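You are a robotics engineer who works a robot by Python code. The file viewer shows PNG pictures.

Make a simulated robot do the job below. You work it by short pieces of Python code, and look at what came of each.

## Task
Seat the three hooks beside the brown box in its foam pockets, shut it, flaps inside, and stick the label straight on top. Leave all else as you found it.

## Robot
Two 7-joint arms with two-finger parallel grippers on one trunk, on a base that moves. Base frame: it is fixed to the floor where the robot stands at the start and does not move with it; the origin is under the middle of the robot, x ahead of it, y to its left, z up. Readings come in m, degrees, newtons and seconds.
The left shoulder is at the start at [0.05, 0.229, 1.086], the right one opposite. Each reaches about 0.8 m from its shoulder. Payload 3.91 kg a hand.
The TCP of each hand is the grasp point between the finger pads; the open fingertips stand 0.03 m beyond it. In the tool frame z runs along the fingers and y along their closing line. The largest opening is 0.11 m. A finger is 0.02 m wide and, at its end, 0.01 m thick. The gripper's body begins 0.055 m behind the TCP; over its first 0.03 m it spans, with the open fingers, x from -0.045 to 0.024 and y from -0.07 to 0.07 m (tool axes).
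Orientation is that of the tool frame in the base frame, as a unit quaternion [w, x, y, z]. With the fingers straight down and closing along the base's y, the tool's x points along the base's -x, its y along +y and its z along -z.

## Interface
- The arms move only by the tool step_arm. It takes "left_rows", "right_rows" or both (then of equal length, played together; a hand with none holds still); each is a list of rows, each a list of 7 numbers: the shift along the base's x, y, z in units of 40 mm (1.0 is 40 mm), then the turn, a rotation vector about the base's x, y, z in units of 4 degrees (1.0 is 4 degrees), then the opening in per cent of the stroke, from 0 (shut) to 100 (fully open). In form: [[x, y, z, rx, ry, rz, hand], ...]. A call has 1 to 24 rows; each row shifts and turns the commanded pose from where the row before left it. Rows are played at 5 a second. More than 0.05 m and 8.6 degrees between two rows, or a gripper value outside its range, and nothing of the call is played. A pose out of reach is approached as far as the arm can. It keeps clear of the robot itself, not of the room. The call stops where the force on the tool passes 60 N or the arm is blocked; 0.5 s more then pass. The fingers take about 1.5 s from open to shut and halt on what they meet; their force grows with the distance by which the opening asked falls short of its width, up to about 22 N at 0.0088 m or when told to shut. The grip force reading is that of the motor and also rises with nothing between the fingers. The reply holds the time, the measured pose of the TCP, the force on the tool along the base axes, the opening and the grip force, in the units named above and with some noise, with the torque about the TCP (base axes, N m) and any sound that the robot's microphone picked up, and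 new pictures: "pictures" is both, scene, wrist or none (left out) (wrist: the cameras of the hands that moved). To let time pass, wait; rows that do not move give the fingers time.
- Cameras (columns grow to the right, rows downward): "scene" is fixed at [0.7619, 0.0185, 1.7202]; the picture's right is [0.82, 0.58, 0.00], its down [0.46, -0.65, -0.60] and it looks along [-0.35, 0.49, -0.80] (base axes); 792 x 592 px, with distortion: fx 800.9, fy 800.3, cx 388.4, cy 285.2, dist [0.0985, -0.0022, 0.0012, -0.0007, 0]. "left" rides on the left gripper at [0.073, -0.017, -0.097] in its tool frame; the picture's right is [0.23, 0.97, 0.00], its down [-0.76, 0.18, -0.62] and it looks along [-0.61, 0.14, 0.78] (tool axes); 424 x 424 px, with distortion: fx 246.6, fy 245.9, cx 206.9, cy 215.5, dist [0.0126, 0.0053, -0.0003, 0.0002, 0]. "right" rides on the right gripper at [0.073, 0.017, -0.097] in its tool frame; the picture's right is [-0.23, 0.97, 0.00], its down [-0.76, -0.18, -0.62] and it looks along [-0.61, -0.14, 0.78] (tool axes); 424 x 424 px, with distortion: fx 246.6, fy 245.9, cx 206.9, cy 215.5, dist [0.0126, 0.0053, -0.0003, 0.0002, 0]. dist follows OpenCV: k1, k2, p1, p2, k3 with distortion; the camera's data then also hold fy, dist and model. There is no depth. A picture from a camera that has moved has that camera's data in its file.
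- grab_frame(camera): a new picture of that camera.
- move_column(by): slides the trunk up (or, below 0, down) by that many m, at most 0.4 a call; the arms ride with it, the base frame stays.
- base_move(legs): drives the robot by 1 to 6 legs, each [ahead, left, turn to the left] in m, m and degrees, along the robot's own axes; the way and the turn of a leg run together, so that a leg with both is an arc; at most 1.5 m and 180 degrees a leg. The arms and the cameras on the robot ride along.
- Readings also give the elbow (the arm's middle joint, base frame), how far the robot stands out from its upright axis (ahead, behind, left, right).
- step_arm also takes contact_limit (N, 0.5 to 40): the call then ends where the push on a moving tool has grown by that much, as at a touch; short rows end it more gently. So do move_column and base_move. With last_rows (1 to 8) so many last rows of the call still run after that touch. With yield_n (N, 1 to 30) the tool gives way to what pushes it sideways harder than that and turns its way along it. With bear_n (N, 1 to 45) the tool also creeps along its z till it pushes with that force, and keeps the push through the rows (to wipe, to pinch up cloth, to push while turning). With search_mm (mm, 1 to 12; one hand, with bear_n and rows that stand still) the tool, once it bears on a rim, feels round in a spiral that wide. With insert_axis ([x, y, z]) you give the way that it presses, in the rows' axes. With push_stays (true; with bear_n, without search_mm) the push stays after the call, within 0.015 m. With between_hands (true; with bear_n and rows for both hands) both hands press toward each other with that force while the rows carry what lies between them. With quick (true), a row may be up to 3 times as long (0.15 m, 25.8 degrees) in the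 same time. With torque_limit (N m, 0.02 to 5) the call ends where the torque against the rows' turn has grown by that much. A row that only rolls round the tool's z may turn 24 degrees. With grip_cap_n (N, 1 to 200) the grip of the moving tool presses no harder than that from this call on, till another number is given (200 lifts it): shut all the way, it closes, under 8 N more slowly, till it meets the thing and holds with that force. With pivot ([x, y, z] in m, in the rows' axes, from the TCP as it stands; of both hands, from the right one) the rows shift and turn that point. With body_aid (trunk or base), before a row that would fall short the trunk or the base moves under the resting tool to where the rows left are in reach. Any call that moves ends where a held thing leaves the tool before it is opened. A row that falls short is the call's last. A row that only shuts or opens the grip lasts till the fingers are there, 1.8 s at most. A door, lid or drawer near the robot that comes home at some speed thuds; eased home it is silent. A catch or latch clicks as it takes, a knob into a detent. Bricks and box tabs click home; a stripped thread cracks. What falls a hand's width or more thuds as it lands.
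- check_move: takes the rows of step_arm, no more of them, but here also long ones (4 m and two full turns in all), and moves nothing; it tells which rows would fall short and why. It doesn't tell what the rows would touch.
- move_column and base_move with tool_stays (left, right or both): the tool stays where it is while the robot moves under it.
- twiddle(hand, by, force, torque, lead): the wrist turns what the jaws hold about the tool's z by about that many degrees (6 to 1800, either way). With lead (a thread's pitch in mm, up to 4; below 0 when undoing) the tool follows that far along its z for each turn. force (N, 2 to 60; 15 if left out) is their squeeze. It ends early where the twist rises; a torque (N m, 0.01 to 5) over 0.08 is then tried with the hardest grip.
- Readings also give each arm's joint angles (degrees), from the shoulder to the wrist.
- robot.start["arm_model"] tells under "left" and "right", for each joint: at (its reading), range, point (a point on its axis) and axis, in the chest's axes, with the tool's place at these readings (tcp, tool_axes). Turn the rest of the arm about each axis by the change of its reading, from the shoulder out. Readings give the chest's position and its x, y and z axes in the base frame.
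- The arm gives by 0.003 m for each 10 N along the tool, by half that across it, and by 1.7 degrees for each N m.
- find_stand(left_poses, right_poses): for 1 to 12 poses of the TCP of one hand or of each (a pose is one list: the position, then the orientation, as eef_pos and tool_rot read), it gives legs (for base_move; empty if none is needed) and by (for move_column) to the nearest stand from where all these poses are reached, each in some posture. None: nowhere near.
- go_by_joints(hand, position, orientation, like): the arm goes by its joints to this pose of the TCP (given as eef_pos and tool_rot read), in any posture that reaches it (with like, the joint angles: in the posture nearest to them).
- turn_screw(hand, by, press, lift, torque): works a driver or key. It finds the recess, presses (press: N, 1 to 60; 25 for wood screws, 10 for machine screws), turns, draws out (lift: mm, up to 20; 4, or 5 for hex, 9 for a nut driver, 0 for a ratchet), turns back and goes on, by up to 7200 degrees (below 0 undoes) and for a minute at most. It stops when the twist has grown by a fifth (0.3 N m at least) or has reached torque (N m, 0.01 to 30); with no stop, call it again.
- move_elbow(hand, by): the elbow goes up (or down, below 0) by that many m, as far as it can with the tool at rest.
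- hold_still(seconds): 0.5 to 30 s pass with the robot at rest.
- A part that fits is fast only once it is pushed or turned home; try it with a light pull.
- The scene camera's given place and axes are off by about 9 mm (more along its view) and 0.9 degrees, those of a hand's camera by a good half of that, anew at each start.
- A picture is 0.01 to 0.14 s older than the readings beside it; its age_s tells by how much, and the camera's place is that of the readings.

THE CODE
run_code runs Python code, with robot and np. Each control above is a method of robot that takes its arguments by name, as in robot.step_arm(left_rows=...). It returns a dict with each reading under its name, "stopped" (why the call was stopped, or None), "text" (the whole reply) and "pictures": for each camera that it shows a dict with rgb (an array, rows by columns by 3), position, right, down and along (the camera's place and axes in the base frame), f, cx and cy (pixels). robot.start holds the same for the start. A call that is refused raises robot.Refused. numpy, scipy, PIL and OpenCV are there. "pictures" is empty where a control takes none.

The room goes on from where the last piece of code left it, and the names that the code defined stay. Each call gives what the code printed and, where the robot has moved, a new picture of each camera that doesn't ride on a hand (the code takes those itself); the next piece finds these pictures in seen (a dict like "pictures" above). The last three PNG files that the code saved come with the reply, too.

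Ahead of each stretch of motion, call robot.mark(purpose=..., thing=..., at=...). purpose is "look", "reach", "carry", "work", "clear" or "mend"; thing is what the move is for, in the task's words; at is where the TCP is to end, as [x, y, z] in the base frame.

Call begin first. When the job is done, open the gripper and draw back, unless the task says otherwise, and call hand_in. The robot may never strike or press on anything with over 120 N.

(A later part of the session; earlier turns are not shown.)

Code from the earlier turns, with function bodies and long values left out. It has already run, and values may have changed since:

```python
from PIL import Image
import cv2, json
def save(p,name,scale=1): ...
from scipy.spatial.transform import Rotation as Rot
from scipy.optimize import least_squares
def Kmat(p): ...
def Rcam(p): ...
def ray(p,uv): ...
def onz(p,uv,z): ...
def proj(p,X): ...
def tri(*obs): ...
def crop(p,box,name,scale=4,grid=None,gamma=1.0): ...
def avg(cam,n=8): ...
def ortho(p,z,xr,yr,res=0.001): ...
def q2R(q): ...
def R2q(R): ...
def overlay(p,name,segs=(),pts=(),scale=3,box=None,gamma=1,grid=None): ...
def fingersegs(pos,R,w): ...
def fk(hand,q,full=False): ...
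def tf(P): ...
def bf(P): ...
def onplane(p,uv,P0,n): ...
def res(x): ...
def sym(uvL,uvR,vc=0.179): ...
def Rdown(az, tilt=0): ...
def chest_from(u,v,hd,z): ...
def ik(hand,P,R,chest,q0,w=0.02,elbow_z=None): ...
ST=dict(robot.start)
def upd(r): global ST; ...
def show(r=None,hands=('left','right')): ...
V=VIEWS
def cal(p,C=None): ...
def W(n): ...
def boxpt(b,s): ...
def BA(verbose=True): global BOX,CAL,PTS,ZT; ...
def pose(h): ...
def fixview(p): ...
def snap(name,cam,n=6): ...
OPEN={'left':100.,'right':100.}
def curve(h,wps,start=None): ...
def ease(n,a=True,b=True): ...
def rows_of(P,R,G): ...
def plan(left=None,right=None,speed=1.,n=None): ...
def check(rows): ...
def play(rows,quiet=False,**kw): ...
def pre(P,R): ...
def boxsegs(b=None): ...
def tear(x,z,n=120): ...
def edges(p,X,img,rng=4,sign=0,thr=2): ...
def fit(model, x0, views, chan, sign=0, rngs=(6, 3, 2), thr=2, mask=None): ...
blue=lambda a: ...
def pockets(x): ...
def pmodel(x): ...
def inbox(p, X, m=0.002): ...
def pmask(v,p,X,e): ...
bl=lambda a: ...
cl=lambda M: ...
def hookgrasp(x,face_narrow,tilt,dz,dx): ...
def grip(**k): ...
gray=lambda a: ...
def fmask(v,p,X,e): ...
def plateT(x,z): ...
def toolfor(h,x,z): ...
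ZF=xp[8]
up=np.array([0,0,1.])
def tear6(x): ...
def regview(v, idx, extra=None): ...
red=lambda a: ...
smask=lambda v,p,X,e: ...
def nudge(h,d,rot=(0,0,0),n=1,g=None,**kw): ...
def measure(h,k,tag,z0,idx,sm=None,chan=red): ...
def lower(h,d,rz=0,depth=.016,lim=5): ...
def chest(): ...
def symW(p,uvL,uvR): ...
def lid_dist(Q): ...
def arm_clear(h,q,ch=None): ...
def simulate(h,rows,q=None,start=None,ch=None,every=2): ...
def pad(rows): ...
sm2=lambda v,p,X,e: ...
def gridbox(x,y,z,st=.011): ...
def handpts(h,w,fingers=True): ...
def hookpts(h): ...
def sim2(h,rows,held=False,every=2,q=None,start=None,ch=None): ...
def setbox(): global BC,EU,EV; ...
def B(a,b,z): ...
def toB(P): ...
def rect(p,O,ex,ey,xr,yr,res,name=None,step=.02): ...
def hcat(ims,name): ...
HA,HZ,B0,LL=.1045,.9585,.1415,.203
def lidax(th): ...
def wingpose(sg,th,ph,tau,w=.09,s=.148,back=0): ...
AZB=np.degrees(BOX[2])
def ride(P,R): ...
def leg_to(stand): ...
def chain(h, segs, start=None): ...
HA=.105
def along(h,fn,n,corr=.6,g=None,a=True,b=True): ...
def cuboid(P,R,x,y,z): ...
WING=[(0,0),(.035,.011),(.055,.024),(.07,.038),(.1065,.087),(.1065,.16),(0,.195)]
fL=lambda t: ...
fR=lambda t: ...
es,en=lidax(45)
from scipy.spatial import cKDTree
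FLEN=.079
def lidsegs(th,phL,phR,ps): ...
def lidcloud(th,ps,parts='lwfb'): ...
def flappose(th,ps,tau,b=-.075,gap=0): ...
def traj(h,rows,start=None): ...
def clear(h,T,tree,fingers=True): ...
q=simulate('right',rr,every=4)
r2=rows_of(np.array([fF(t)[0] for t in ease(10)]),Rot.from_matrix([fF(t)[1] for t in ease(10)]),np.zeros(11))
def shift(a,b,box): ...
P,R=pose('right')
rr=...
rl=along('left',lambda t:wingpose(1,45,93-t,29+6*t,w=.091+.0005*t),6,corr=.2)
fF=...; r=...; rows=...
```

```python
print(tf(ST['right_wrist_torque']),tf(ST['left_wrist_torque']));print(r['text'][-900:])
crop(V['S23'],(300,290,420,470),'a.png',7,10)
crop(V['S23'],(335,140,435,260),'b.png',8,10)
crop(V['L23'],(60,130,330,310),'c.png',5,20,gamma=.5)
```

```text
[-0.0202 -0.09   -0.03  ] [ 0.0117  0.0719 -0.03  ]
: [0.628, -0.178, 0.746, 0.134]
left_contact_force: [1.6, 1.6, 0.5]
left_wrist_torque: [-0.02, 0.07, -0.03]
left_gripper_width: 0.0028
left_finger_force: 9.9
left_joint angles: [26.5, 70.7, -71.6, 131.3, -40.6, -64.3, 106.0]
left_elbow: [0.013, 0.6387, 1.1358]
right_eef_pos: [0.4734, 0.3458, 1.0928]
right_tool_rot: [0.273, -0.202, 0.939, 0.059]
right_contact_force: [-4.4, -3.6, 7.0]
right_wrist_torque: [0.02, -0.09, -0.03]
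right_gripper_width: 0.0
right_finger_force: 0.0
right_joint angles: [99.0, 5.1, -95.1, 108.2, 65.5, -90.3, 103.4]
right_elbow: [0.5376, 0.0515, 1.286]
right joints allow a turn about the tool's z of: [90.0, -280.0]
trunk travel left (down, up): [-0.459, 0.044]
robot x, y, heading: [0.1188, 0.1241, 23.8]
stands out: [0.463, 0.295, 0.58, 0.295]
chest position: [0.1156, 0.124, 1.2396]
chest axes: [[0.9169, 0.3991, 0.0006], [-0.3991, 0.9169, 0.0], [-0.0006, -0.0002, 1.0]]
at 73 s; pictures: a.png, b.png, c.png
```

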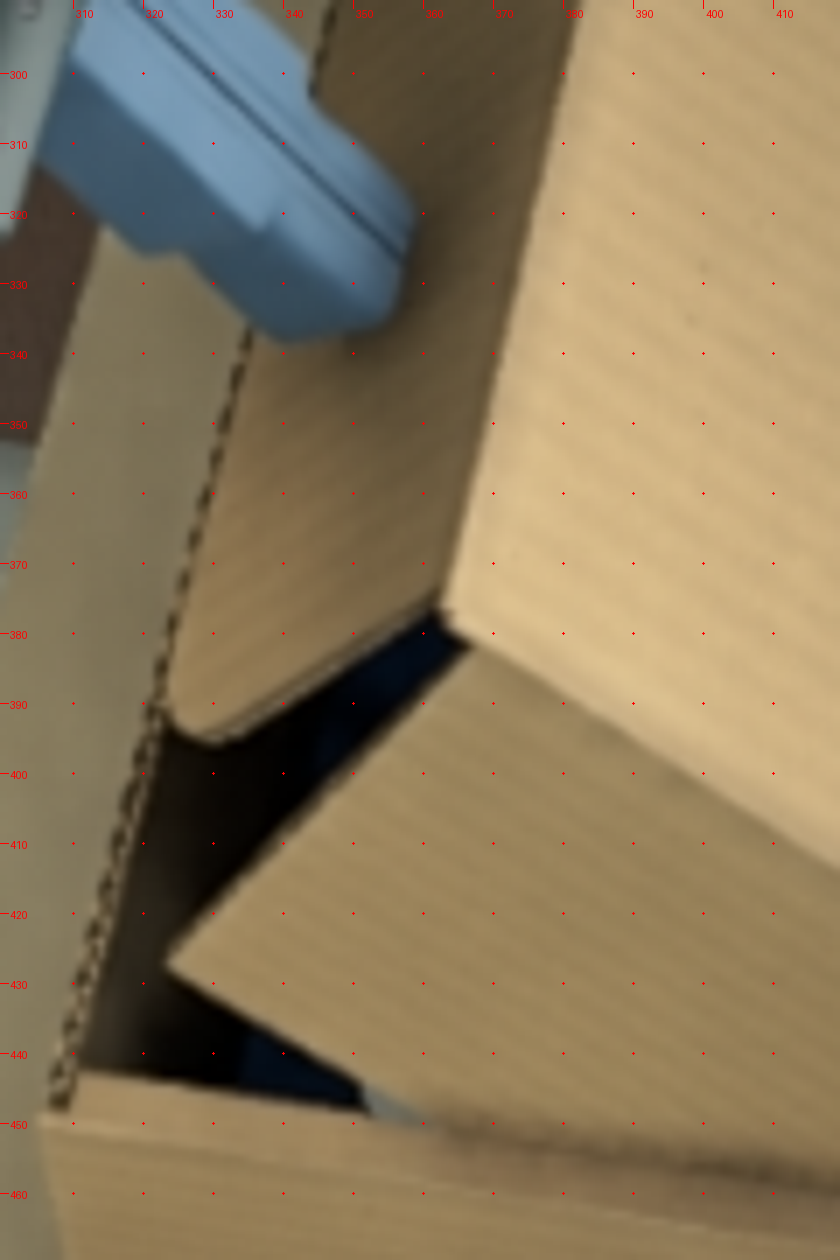

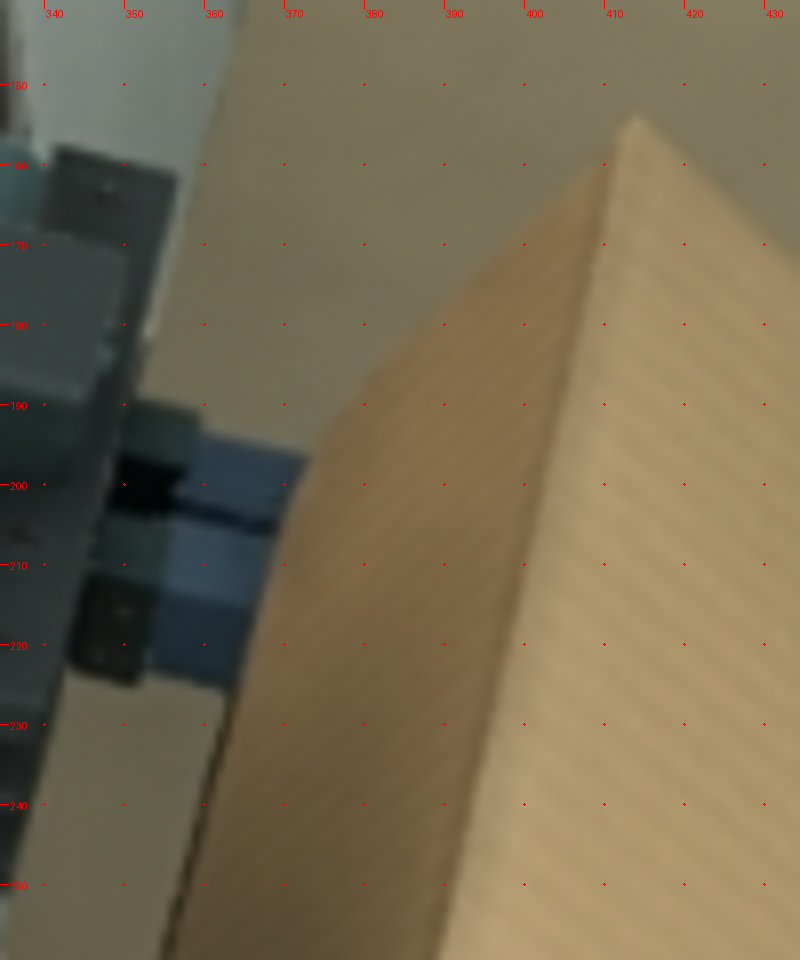

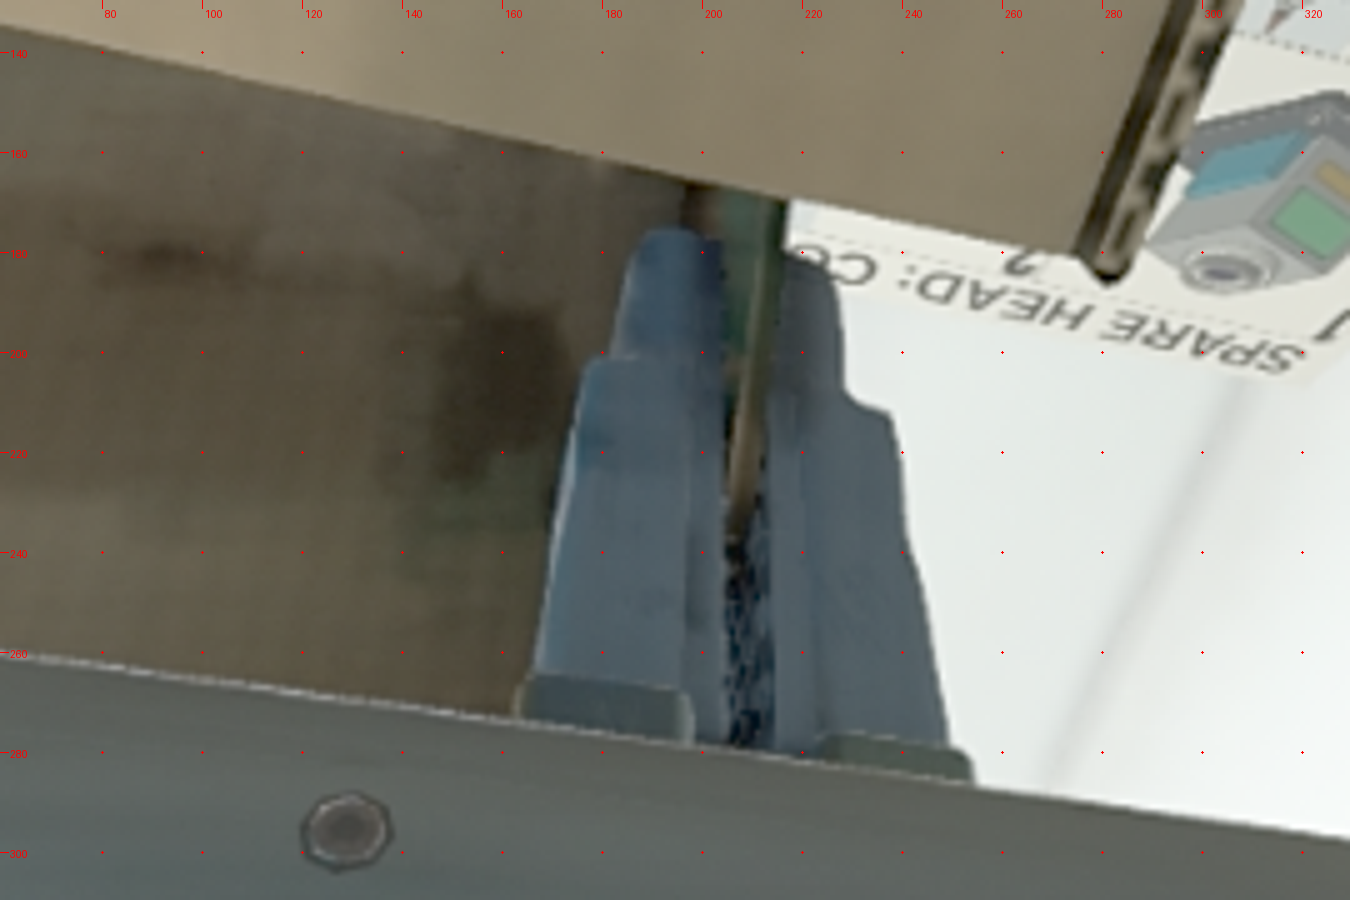

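```python
def lineaz(obs):
    # line parallel to EV from picks in several views -> (a,z)
    A=[];b=[]
    for v,uvs in obs.items():
        p=W(v);o=toB(p['position'])
        for d in ray(p,np.array(uvs,float)):
            n=np.array([-d[2],d@EU]);n/=np.linalg.norm(n);A.append(n);b.append(n@o[[0,2]])
    x=np.linalg.lstsq(np.array(A),np.array(b),rcond=None)[0];return x,(np.array(A)@x-b).round(4)
tip=lineaz({'S23':[(324,385),(334.5,340),(355.3,258),(363,228)],'R23':[(130,126.5),(400,60.5)]});cr=lineaz({'S23':[(362.5,376),(381,292),(390,256),(411,160)],'R23':[(120,255),(400,214)]})
print(tip,cr)
d=tip[0]-cr[0];print('alpha',np.degrees(np.arctan2(-d[0],d[1])),np.linalg.norm(d),'tip radius',np.linalg.norm(tip[0]-[HA,HZ]),'crease',np.linalg.norm(cr[0]-[HA,HZ]),np.degrees(np.arctan2(HA-cr[0][0],cr[0][1]-HZ)))
P,R=pose('right');print(toB(P+R@[-.01,0,.03]),toB(P+R@[.01,0,.03]))
print('wing',toB(onplane(W('S23'),[(367,382),(323,427),(363,379)],B(0,-.143,0),EV)),'flap side',toB(onplane(W('S23'),[(361,374),(333,393)],B(0,-.138,0),EV)))
print(shift('S19','S23',(300,470,340,505)),shift('S19','S23',(470,500,504,530)))
crop(V['R23'],(60,30,424,280),'a.png',4,20)
crop(V['S23'],(470,440,530,530),'b.png',10,10)
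```

```text
(array([-0.0866,  1.0368]), array([-0.001 ,  0.0001,  0.0004,  0.0005, -0.0004,  0.0004])) (array([-0.0412,  1.1015]), array([-0.0001,  0.0004, -0.0005,  0.0002,  0.0006, -0.0006]))
alpha 144.9447701400107 0.07905277115445579 tip radius 0.20696193911361463 crease 0.20450136390883522 45.62357999867499
[-0.0599 -0.0749  1.073 ] [-0.0768 -0.0749  1.0623]
wing [[-0.0374 -0.143   1.0912]
 [-0.0858 -0.143   0.9864]
 [-0.0409 -0.143   1.0956]] flap side [[-0.0438 -0.138   1.0951]
 [-0.0723 -0.138   1.0515]]
[0.8147 2.6012] [2.152  2.3891]
at 73 s; pictures: a.png, b.png
```

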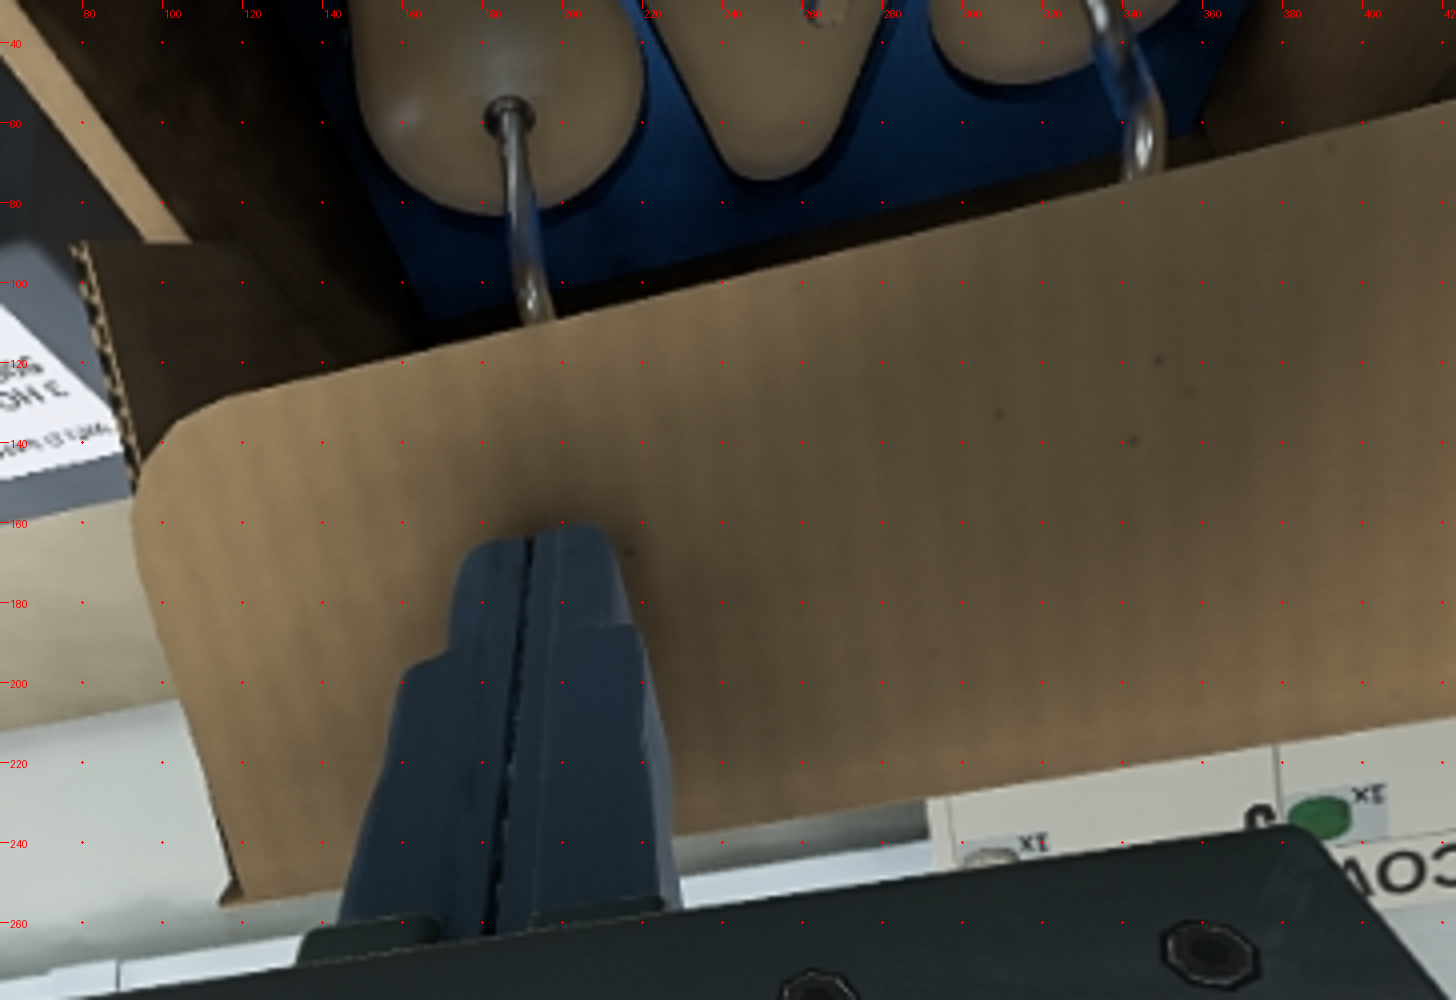

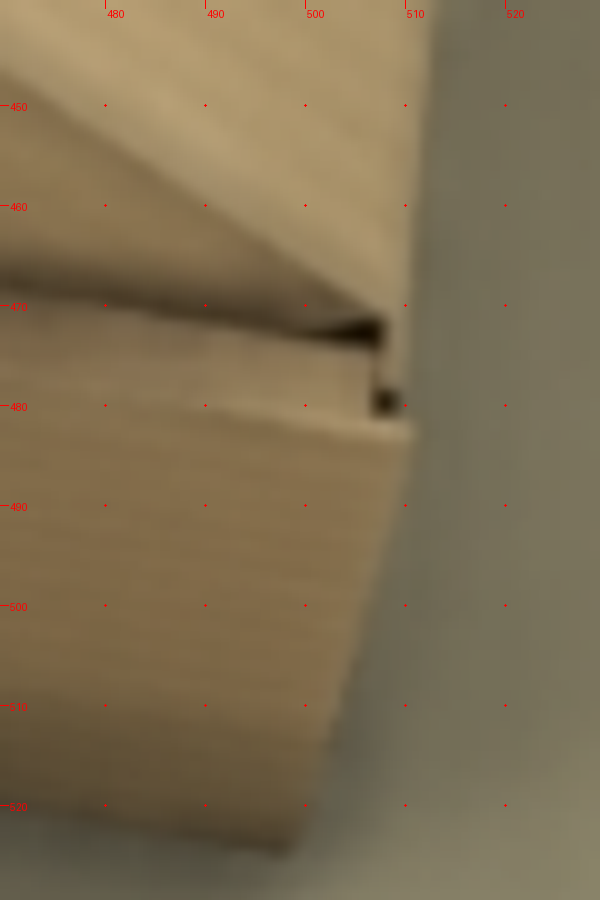

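```python
ef,nin=lidax(145)
def rel(h,ds,rots=None,g=None,**kw):
    rows=[np.r_[np.array(d)/.04,np.zeros(3) if rots is None else np.array(rots[i])/4,OPEN[h] if g is None else g] for i,d in enumerate(ds)]
    return play({h:np.array(rows)},**kw)
r=rel('right',[-nin*.006,-nin*.003+ef*.006+EV*.005,-nin*.001+ef*.006+EV*.007]);show(hands=['left'])
snap('R24','right');snap('S24','scene')
P,R=pose('right');print(toB(P+R@[-.01,0,.03]))
crop(V['S24'],(300,220,420,470),'a.png',5,10);crop(V['R24'],(0,30,424,280),'b.png',3,20)
```

```text
stopped: None t 73.7
{"right joints allow a turn about the tool's z of": [80.0, -280.0]}
right uvz [0.5616 0.122  1.0864] z [ 0.536 -0.009 -0.844] y [0.018 1.    0.001] w 0.0 gf 0.1 F [-2.1 -1.1  4.6] 
    q [98.3, 2.6, -95.4, 108.5, 65.0, -91.4, 106.0] elbow [ 0.51  -0.172  1.282]
left uvz [0.5972 0.3229 0.9965] z [ 0.984  0.002 -0.178] y [-0.006  1.    -0.023] w 0.0028 gf 10.4 F [ 0.3  1.2 -0.2] 
    q [26.4, 70.6, -71.7, 131.3, -40.7, -64.4, 106.0] elbow [0.285 0.575 1.134]
[-0.0733 -0.0643  1.0664]
at 74 s; pictures: scene, a.png, b.png
```

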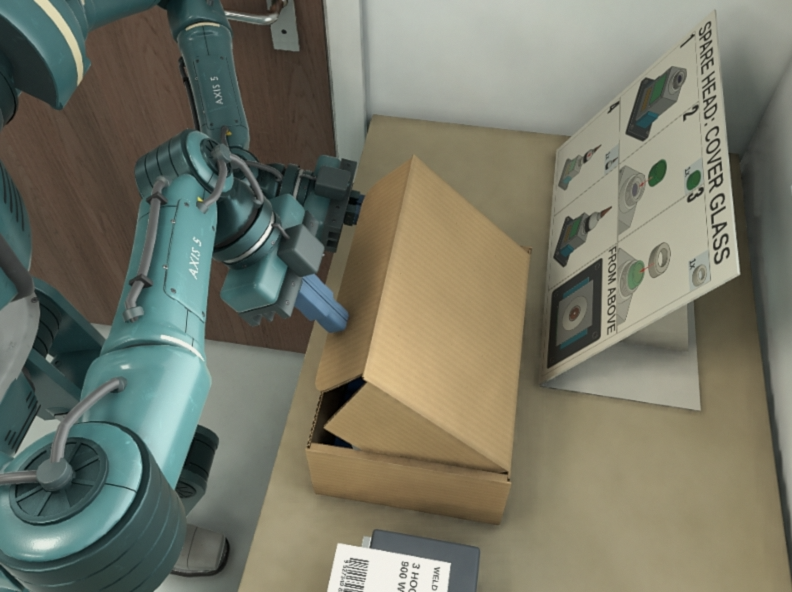

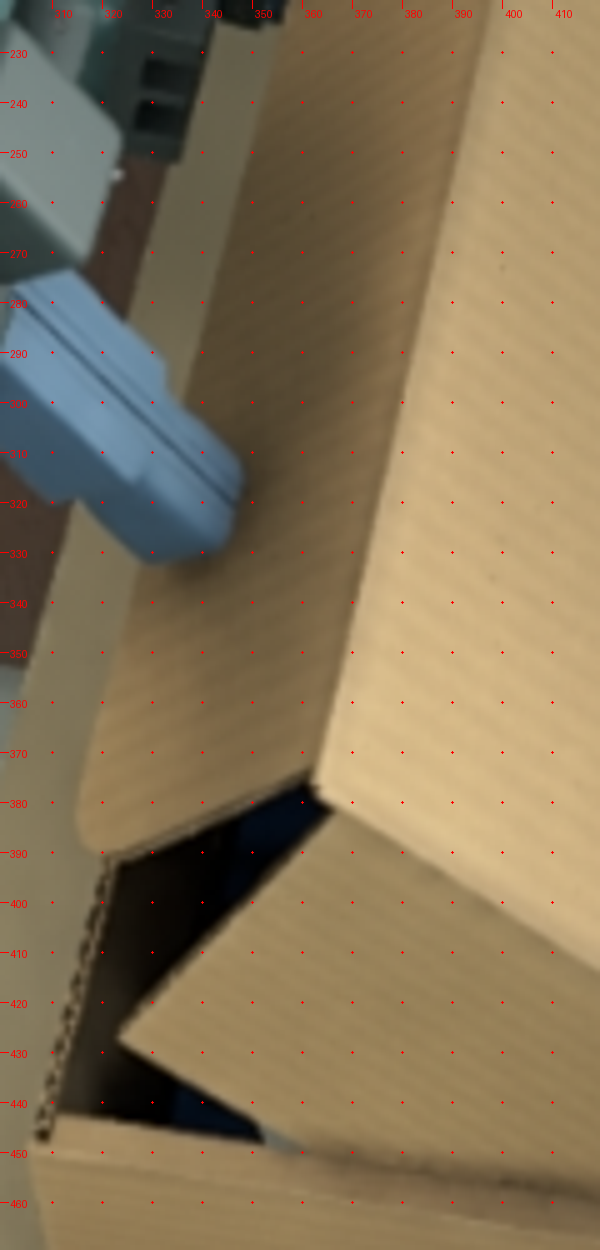

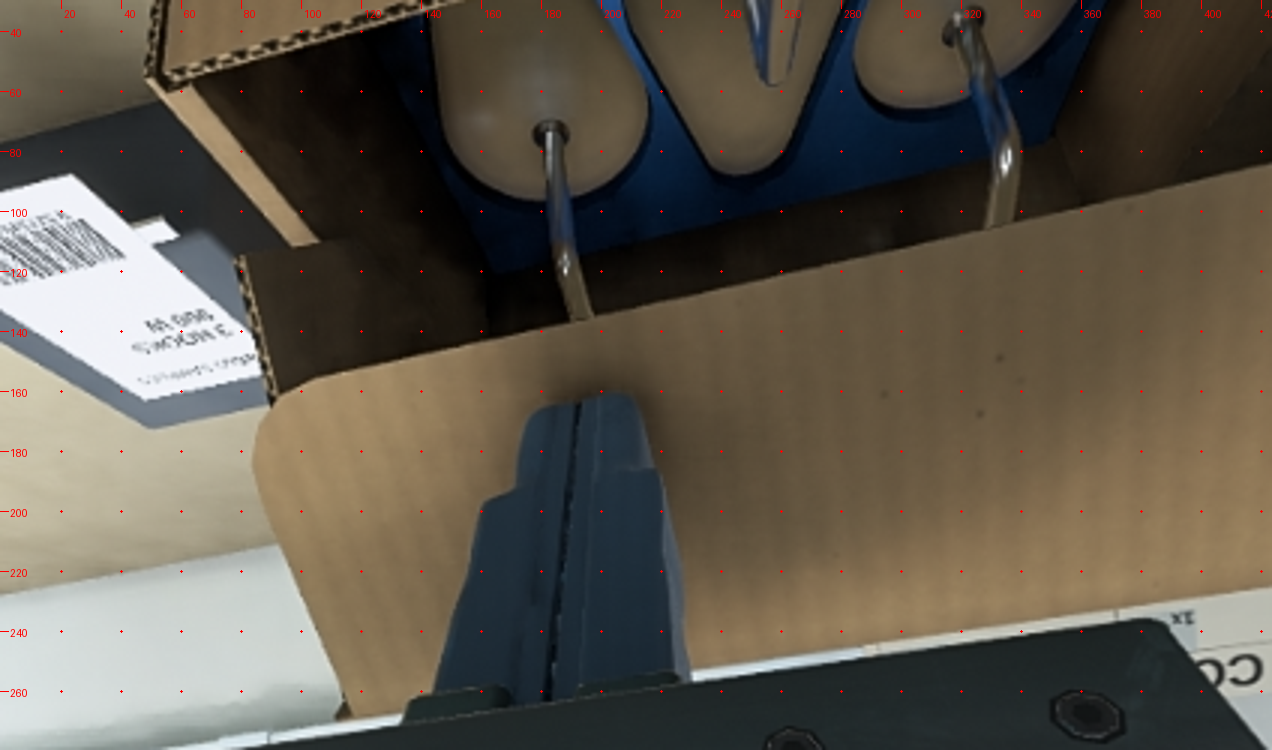

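```python
BOX0=BOX.copy()
def fitbox(obs,b0=None):
    b0=BOX.copy() if b0 is None else b0
    def f(x):
        b=b0.copy();b[:3]=x
        return np.concatenate([(proj(W(v),boxpt(b,s))-uv)*np.linalg.norm(W(v)['position']-boxpt(b,s))/W(v)['f']*1000 for v,s,uv in obs])
    o=least_squares(f,b0[:3],x_scale=.01);print('res mm',o.fun.round(1),'moved',o.x-BOX0[:3]);return o.x
p0=lambda s:proj(W('S0'),boxpt(BOX0,s))
print(shift('S22','S24',(300,470,340,505)),shift('S22','S24',(470,500,515,530)),shift('S22','S24',(515,235,540,265)),shift('S22','S24',(495,465,520,490)))
x=fitbox([('S24',(-1,-1,0),p0((-1,-1,0))+shift('S19','S24',(300,470,340,505))),('S24',(1,-1,0),p0((1,-1,0))+shift('S19','S24',(470,500,504,530))),('S24',(1,1,1),p0((1,1,1))+shift('S22','S24',(515,235,540,265))),('R24',(-1,-1,1),(47.5,55.5)),('L23',(-1,1,1),(283,186))])
print('stems',toB(onz(W('R24'),[(183.5,74),(320,38.5)],ZF-.006)),toB(onz(W('R19'),[(285.3,135.5),(406.3,116.7)],ZF-.006)))
crop(V['S19'],(505,230,545,270),'a.png',10,10);A=np.array(Image.open('a.png'));crop(V['S22'],(505,230,545,270),'a.png',10,10);A2=np.array(Image.open('a.png'));crop(V['S24'],(505,230,545,270),'a.png',10,10);hcat([A,A2,Image.open('a.png')],'a.png')
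```

```text
[0.0361 1.8713] [0.7435 1.6277] [1.0332 1.6216] [1.511  1.4834]
res mm [ 0.4 -0.  -0.3 -0.4  0.1 -0.3 -0.1 -0.3 -0.7 -0.1] moved [ 0.0014 -0.002  -0.0006]
stems [[ 0.0273 -0.0862  0.8499]
 [ 0.0278  0.0824  0.8499]] [[ 0.0257 -0.0869  0.8499]
 [ 0.0259  0.0839  0.8499]]
at 74 s; pictures: a.png
```

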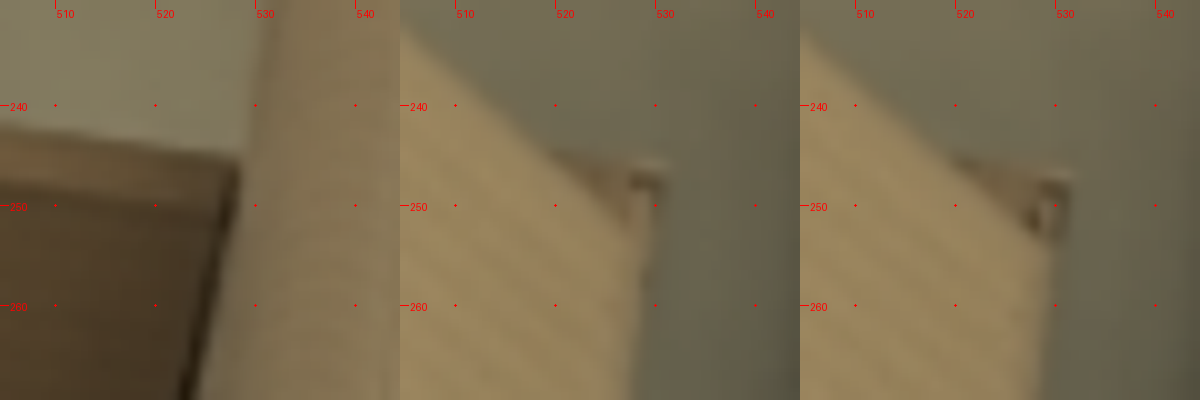

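```python
BOX[:3]=x;setbox();AZB=np.degrees(BOX[2]);LL=.2035
def toppose(th,tau=0,b=.085,s=.178,gap=0):
    es,en=lidax(th);R=Rdown(AZB,tau)
    return B(HA,b,HZ)+es*s-en*(.0015+gap)-R@[.01,0,.03],R
P,R=pose('left');print(toB(P));OPEN['left']=16
rl=chain('left',[([(P-R[:,2]*.05+EV*.004,R,16),(B(-.112,.19,1.02),Rdown(AZB,70),8),(B(-.085,.212,1.06),Rdown(AZB,45),0),(B(-.05,.19,1.135),Rdown(AZB,18)),(B(-.025,.125,1.152),Rdown(AZB,3)),(*toppose(46.2,gap=.006),0)],16)])
OPEN['left']=0
T=traj('left',rl);print(clear('left',T,lidcloud(46.2,91)));q=simulate('left',rl,every=2)
Pr,Rr=pose('right');print(clear('left',T,cKDTree(handpts('right',0)@Rr.T+Pr)).min())
check({'left':rl})
for th in(60,72,90): print(ik('left',*toppose(th),chest(),q))
```

```text
[-0.0668  0.139   0.9965]
left max step 35.4 6.6
[0.006 0.009 0.019 0.04  0.049 0.056 0.059 0.059 0.056 0.05  0.044 0.03  0.02  0.023 0.014 0.008]
1 [0.548 0.327 1.005] [ 21.  76. -74. 139. -47. -70. 109.] 0.0 elbow [0.262 0.586 1.155] lid 0.405
3 [0.555 0.38  1.025] [ 27.  93. -68. 142. -23. -53. 106.] 0.0 elbow [0.231 0.601 1.242] lid 0.386
5 [0.57  0.393 1.045] [ 32.  97. -56. 141.  17. -46.  82.] 0.0 elbow [0.223 0.6   1.262] lid 0.351
7 [0.586 0.395 1.071] [ 39.  90. -45. 135.  54. -59.  56.] 0.0 elbow [0.242 0.6   1.239] lid 0.314
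9 [0.602 0.386 1.113] [ 54.  75. -41. 125.  71. -87.  44.] 0.0 elbow [0.306 0.585 1.198] lid 0.266
11 [0.621 0.362 1.142] [  67.   60.  -44.  111.   77. -108.   43.] 0.0 elbow [0.382 0.546 1.187] lid 0.218
13 [0.643 0.298 1.149] [  79.   45.  -56.   97.   83. -115.   49.] 0.0 elbow [0.448 0.493 1.207] lid 0.168
15 [0.655 0.268 1.117] [  77.   40.  -59.   94.   81. -113.   50.] 0.0 elbow [0.463 0.471 1.194] lid 0.132
0.064
16 rows: every row is in reach
(array([  71.2652,   44.6288,  -59.792 ,  102.7753,   80.2259, -108.9812,   53.7561]), np.float64(0.001894844277968962), array([0.444 , 0.4893, 1.1745]), array([0.6248, 0.2684, 1.2688]))
(array([  66.8965,   46.9486,  -61.1962,  106.8759,   78.0115, -105.1651,   55.1399]), np.float64(0.002897182991760453), array([0.4308, 0.4988, 1.1605]), array([0.6094, 0.2686, 1.2349]))
(array([ 60.9972,  48.2847, -64.3107, 108.0081,  72.9231, -98.6462,  54.8841]), np.float64(0.0038787553789437694), array([0.4172, 0.5041, 1.1407]), array([0.6002, 0.2688, 1.18  ]))
at 74 s; pictures: scene
```

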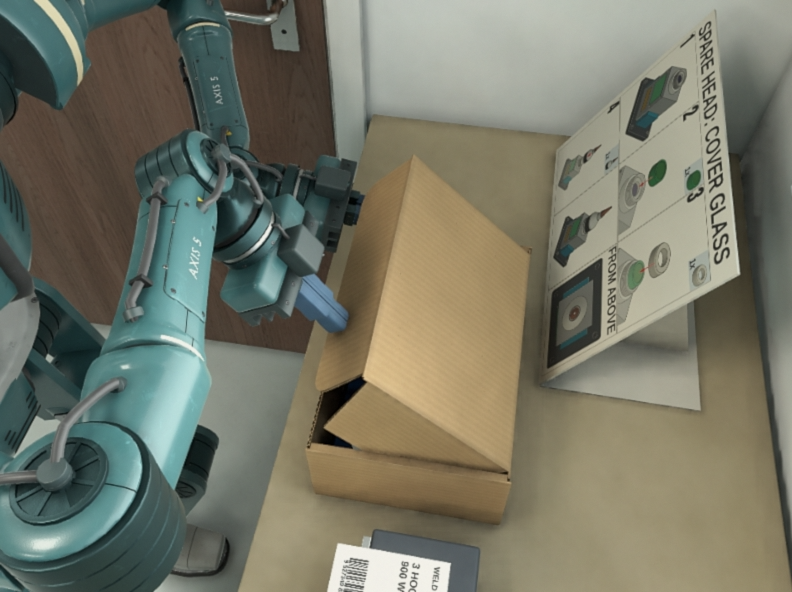

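```python
robot.mark(purpose='reach',thing='lid of the box',at=toppose(46.2,gap=.006)[0].tolist())
grip(left=16,quiet=True)
r=play({'left':rl});show(hands=['right'])
snap('R25','right');snap('L25','left');snap('S25','scene')
sg=lidsegs(46.2,90,90,91)+boxsegs()[1:2]
overlay(W('R25'),'a.png',sg,scale=2.5,box=(0,0,424,300));overlay(W('L25'),'b.png',sg,scale=2.5,box=(0,0,424,310));overlay(W('S25'),'c.png',sg,scale=2,box=(150,50,620,592))
P,R=pose('right');print(toB(P+R@[-.01,0,.03]),toB(pose('left')[0]),toB(toppose(46.2,gap=.006)[0]))
```

```text
stopped: None t 78.7
{"left joints allow a turn about the tool's z of": [220.0, -120.0]}
left uvz [0.6542 0.2643 1.1195] z [ 0.011  0.004 -1.   ] y [0.015 1.    0.004] w 0.0 gf 0.0 F [ 0.1 -0.5  0.2] 
    q [86.8, 43.3, -72.5, 94.5, 88.2, -105.2, 51.4] elbow [0.459 0.48  1.23 ]
right uvz [0.561  0.122  1.0861] z [ 0.533 -0.007 -0.846] y [0.016 1.    0.001] w 0.0 gf 0.0 F [-3.2 -0.7  3.2] 
    q [99.2, 2.5, -95.5, 108.4, 66.0, -90.9, 106.1] elbow [ 0.507 -0.173  1.285]
[-0.0754 -0.0624  1.0661] [-0.0089  0.0813  1.1195] [-0.0083  0.085   1.1171]
at 79 s; pictures: scene, a.png, b.png, c.png
```

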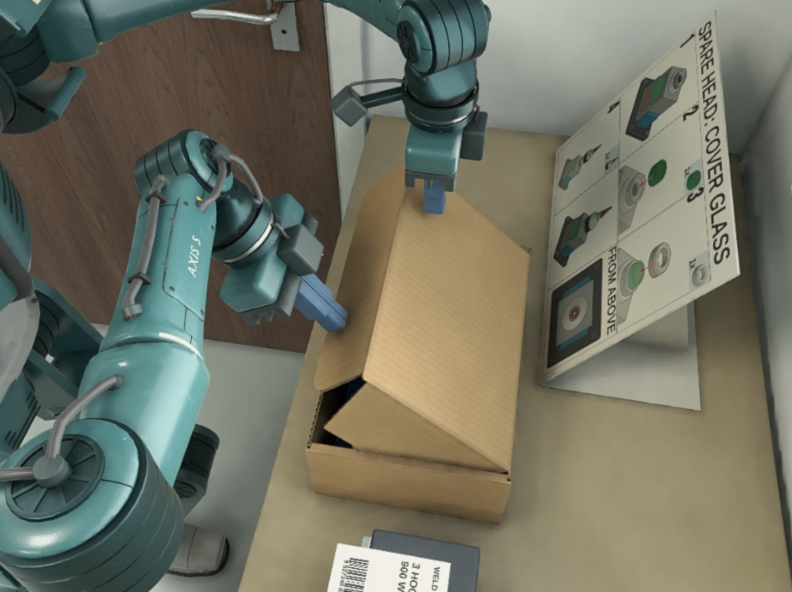

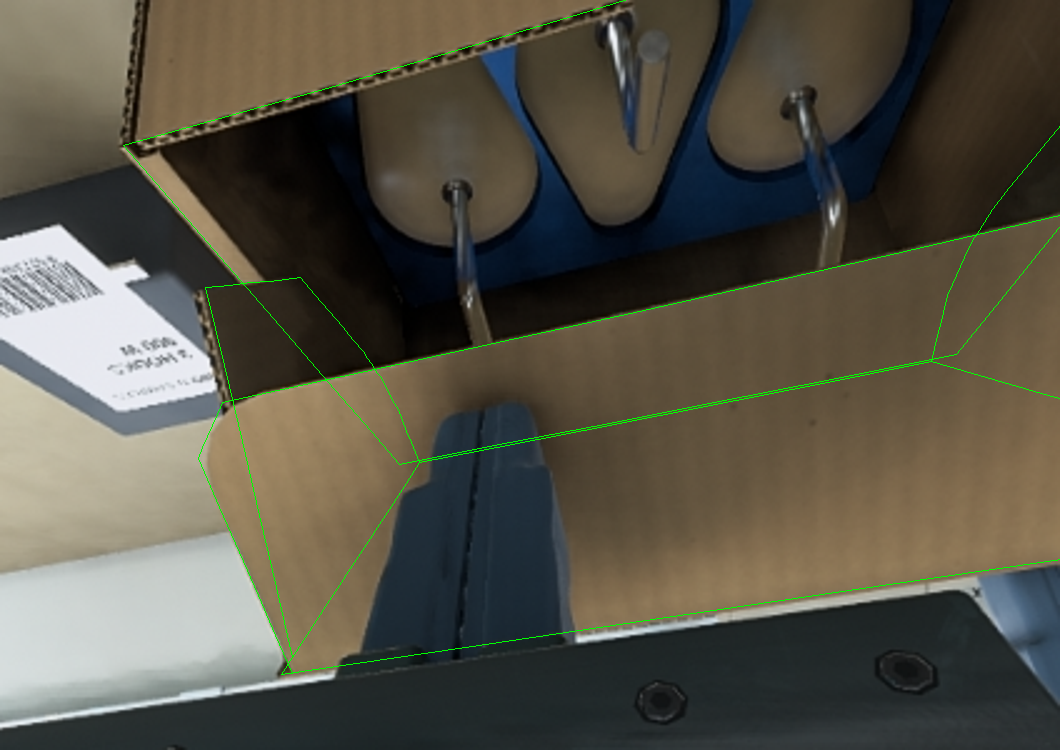

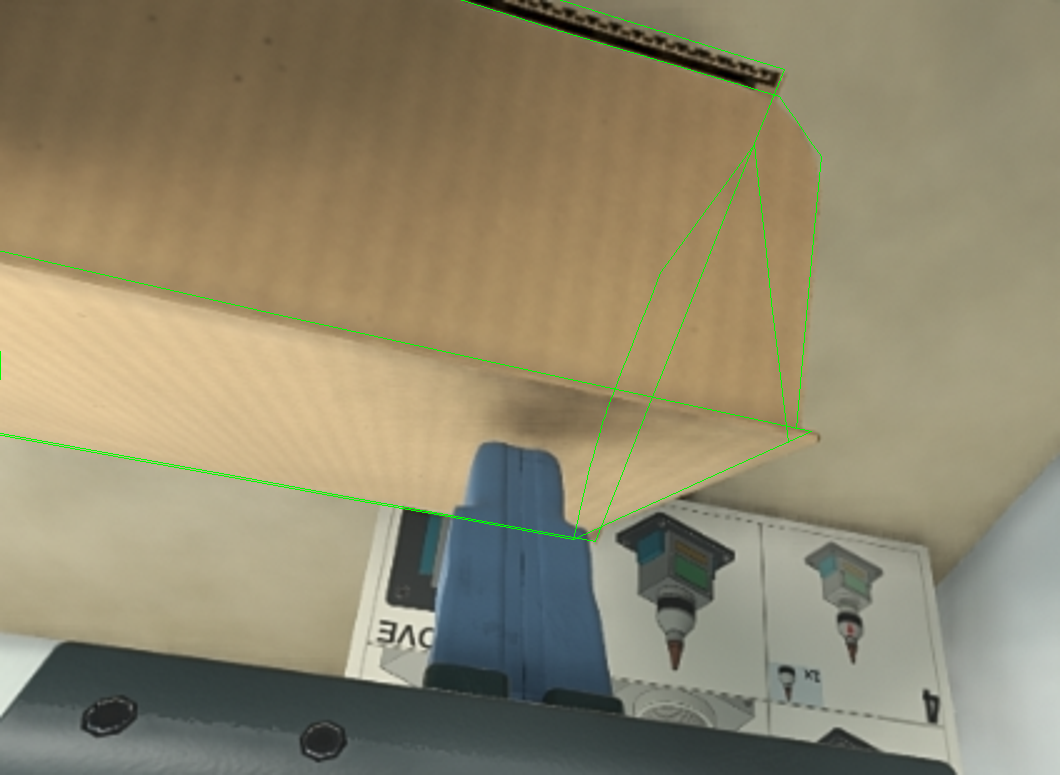

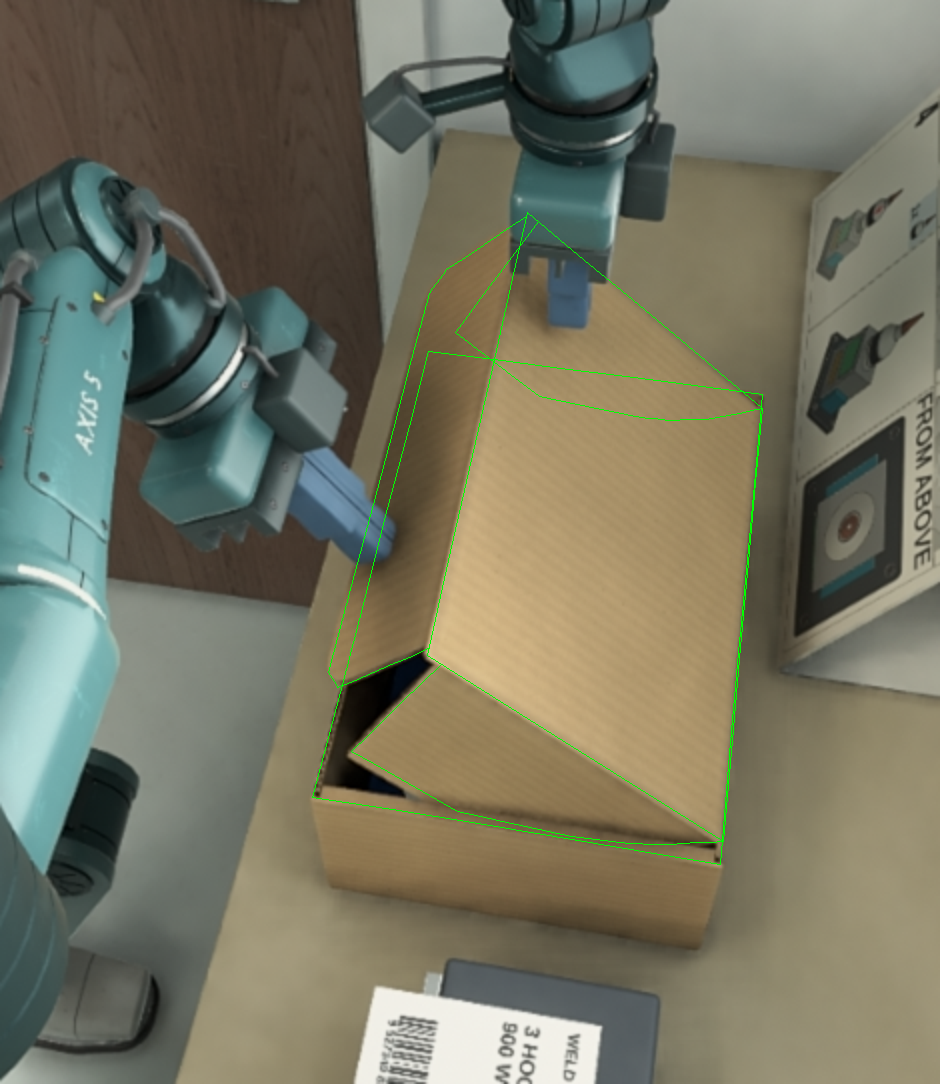

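```python
def flap2(th,ps,tau,b=-.0625,d=.047):
    ef,nin=lidax(th+ps);C=B(HA,b,HZ)+lidax(th)[0]*LL;R=Rdown(AZB,tau)
    return C+ef*d-nin*.0015-R@[-.01,0,.03],R
thf=lambda t:44.0+19.5*t
fL=lambda t:toppose(thf(t));fR=lambda t:flap2(max(46.2,thf(t)),90.3+16.2*t,32+9*t)
rows={'left':along('left',fL,9,corr=.7),'right':along('right',fR,9,corr=0)}
print(toB(fR(0)[0]),toB(pose('right')[0]))
if check(rows):
    robot.mark(purpose='work',thing='lid of the box',at=fL(1)[0].tolist())
    r=play(rows)
    for h,f in(('left',fL),('right',fR)): print(toB(pose(h)[0]),toB(f(1)[0]))
    snap('R26','right');snap('L26','left');snap('S26','scene')
    sg=lidsegs(63.5,90,90,106)+boxsegs()[1:2]
    overlay(W('R26'),'a.png',sg[3:],scale=2.5,box=(0,0,424,300),grid=20);overlay(W('L26'),'b.png',sg[3:],scale=2.5,box=(0,0,424,310),grid=20);overlay(W('S26'),'c.png',sg,scale=2,box=(150,50,620,592))
    print(shift('S24','S26',(300,470,340,505)),shift('S24','S26',(470,500,515,530)))
```

```text
[-0.0997 -0.0625  1.0864] [-0.0999 -0.0624  1.0861]
9 rows: every row is in reach
stopped: None t 80.8
{"left joints allow a turn about the tool's z of": [220.0, -110.0], "right joints allow a turn about the tool's z of": [120.0, -190.0]}
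left uvz [0.6203 0.2702 1.0688] z [-0.002  0.    -1.   ] y [0.012 1.    0.   ] w 0.0 gf 0.0 F [1.8 0.9 1.2] 
    q [82.3, 49.2, -76.6, 104.3, 87.0, -98.6, 55.2] elbow [0.438 0.505 1.213]
right uvz [0.5451 0.1231 1.0196] z [ 0.656 -0.008 -0.755] y [0.015 1.    0.003] w 0.0 gf 0.1 F [-4.2 -1.2  1.9] 
    q [93.1, -1.9, -106.9, 112.2, 49.3, -91.7, 118.6] elbow [ 0.513 -0.149  1.25 ]
[-0.0429  0.0867  1.0688] [-0.0436  0.085   1.0693]
[-0.1157 -0.0616  1.0196] [-0.114  -0.0625  1.0194]
[7.0205 2.8757] [ 7.1337 -0.5229]
at 81 s; pictures: scene, a.png, b.png, c.png
```

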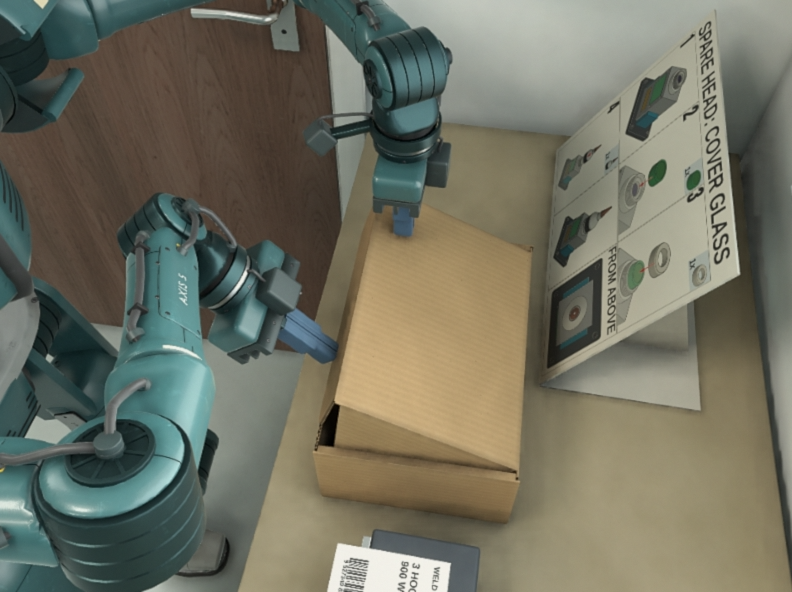

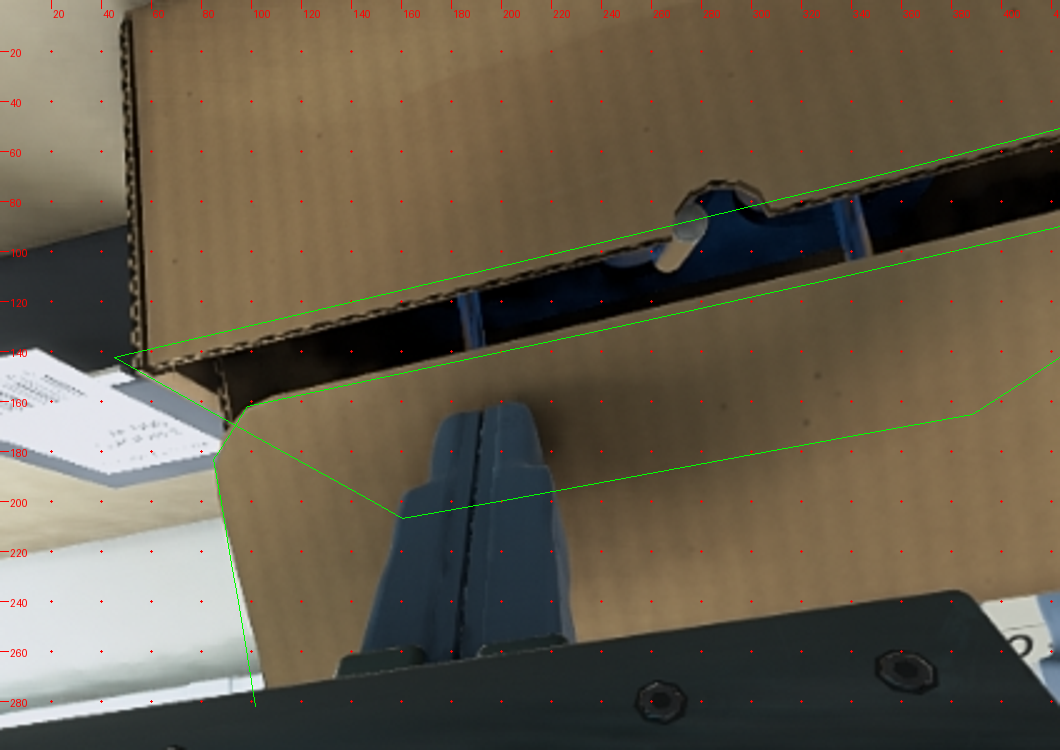

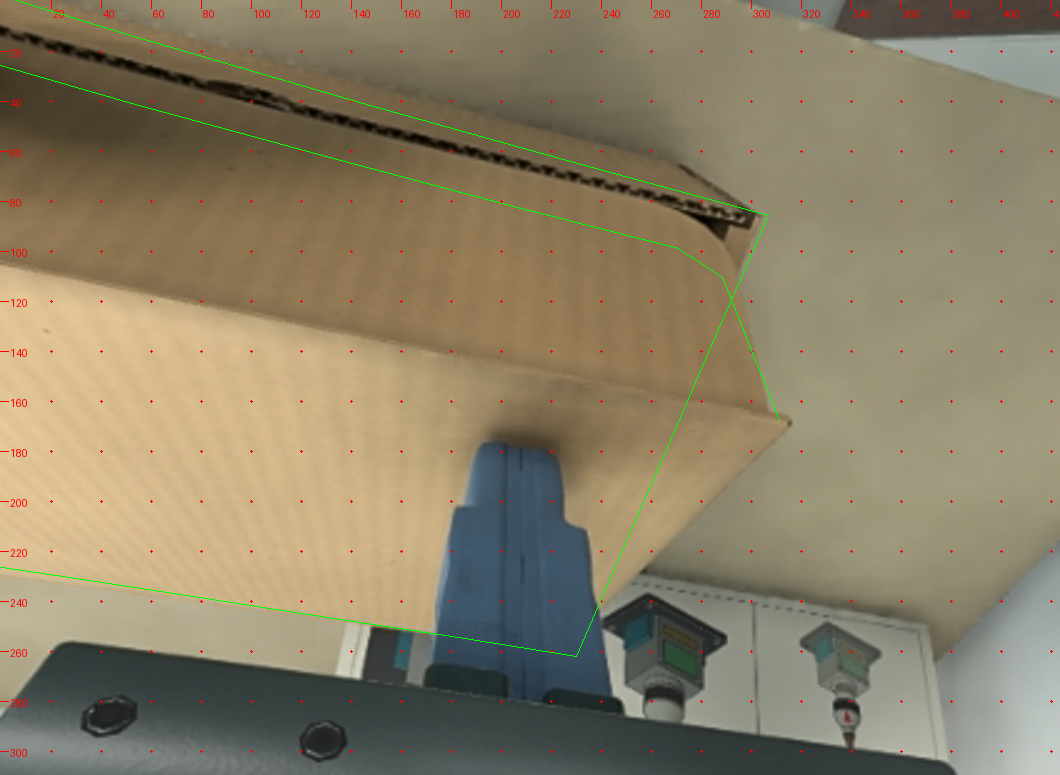

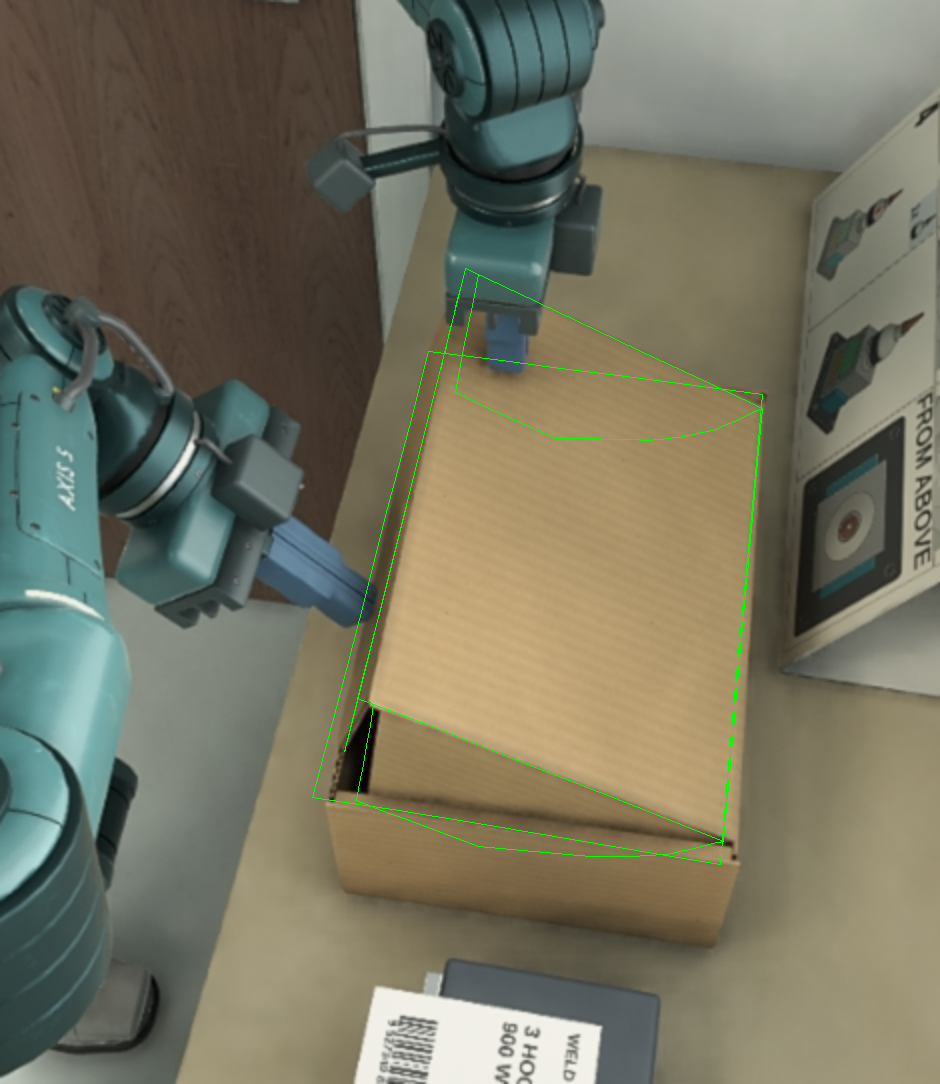

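```python
def tiles(p,cs,name,r=18,sc=9):
    ims=[]
    for c in cs:
        c=np.round(c).astype(int);crop(p,(c[0]-r,c[1]-r,c[0]+r,c[1]+r),name,sc,5);ims.append(np.array(Image.open(name)))
    return np.concatenate(ims,1)
cs=[(318,492),(503,523),(311,448),(513,480),(531,247)]
Image.fromarray(np.concatenate([tiles(V[v],cs,'a.png',14) for v in('S19','S24','S26')])).save('a.png')
crop(V['L26'],(240,50,330,180),'b.png',8,10);crop(V['R26'],(30,110,140,200),'c.png',8,10,gamma=.7)
```

```text
at 81 s; pictures: a.png, b.png, c.png
```

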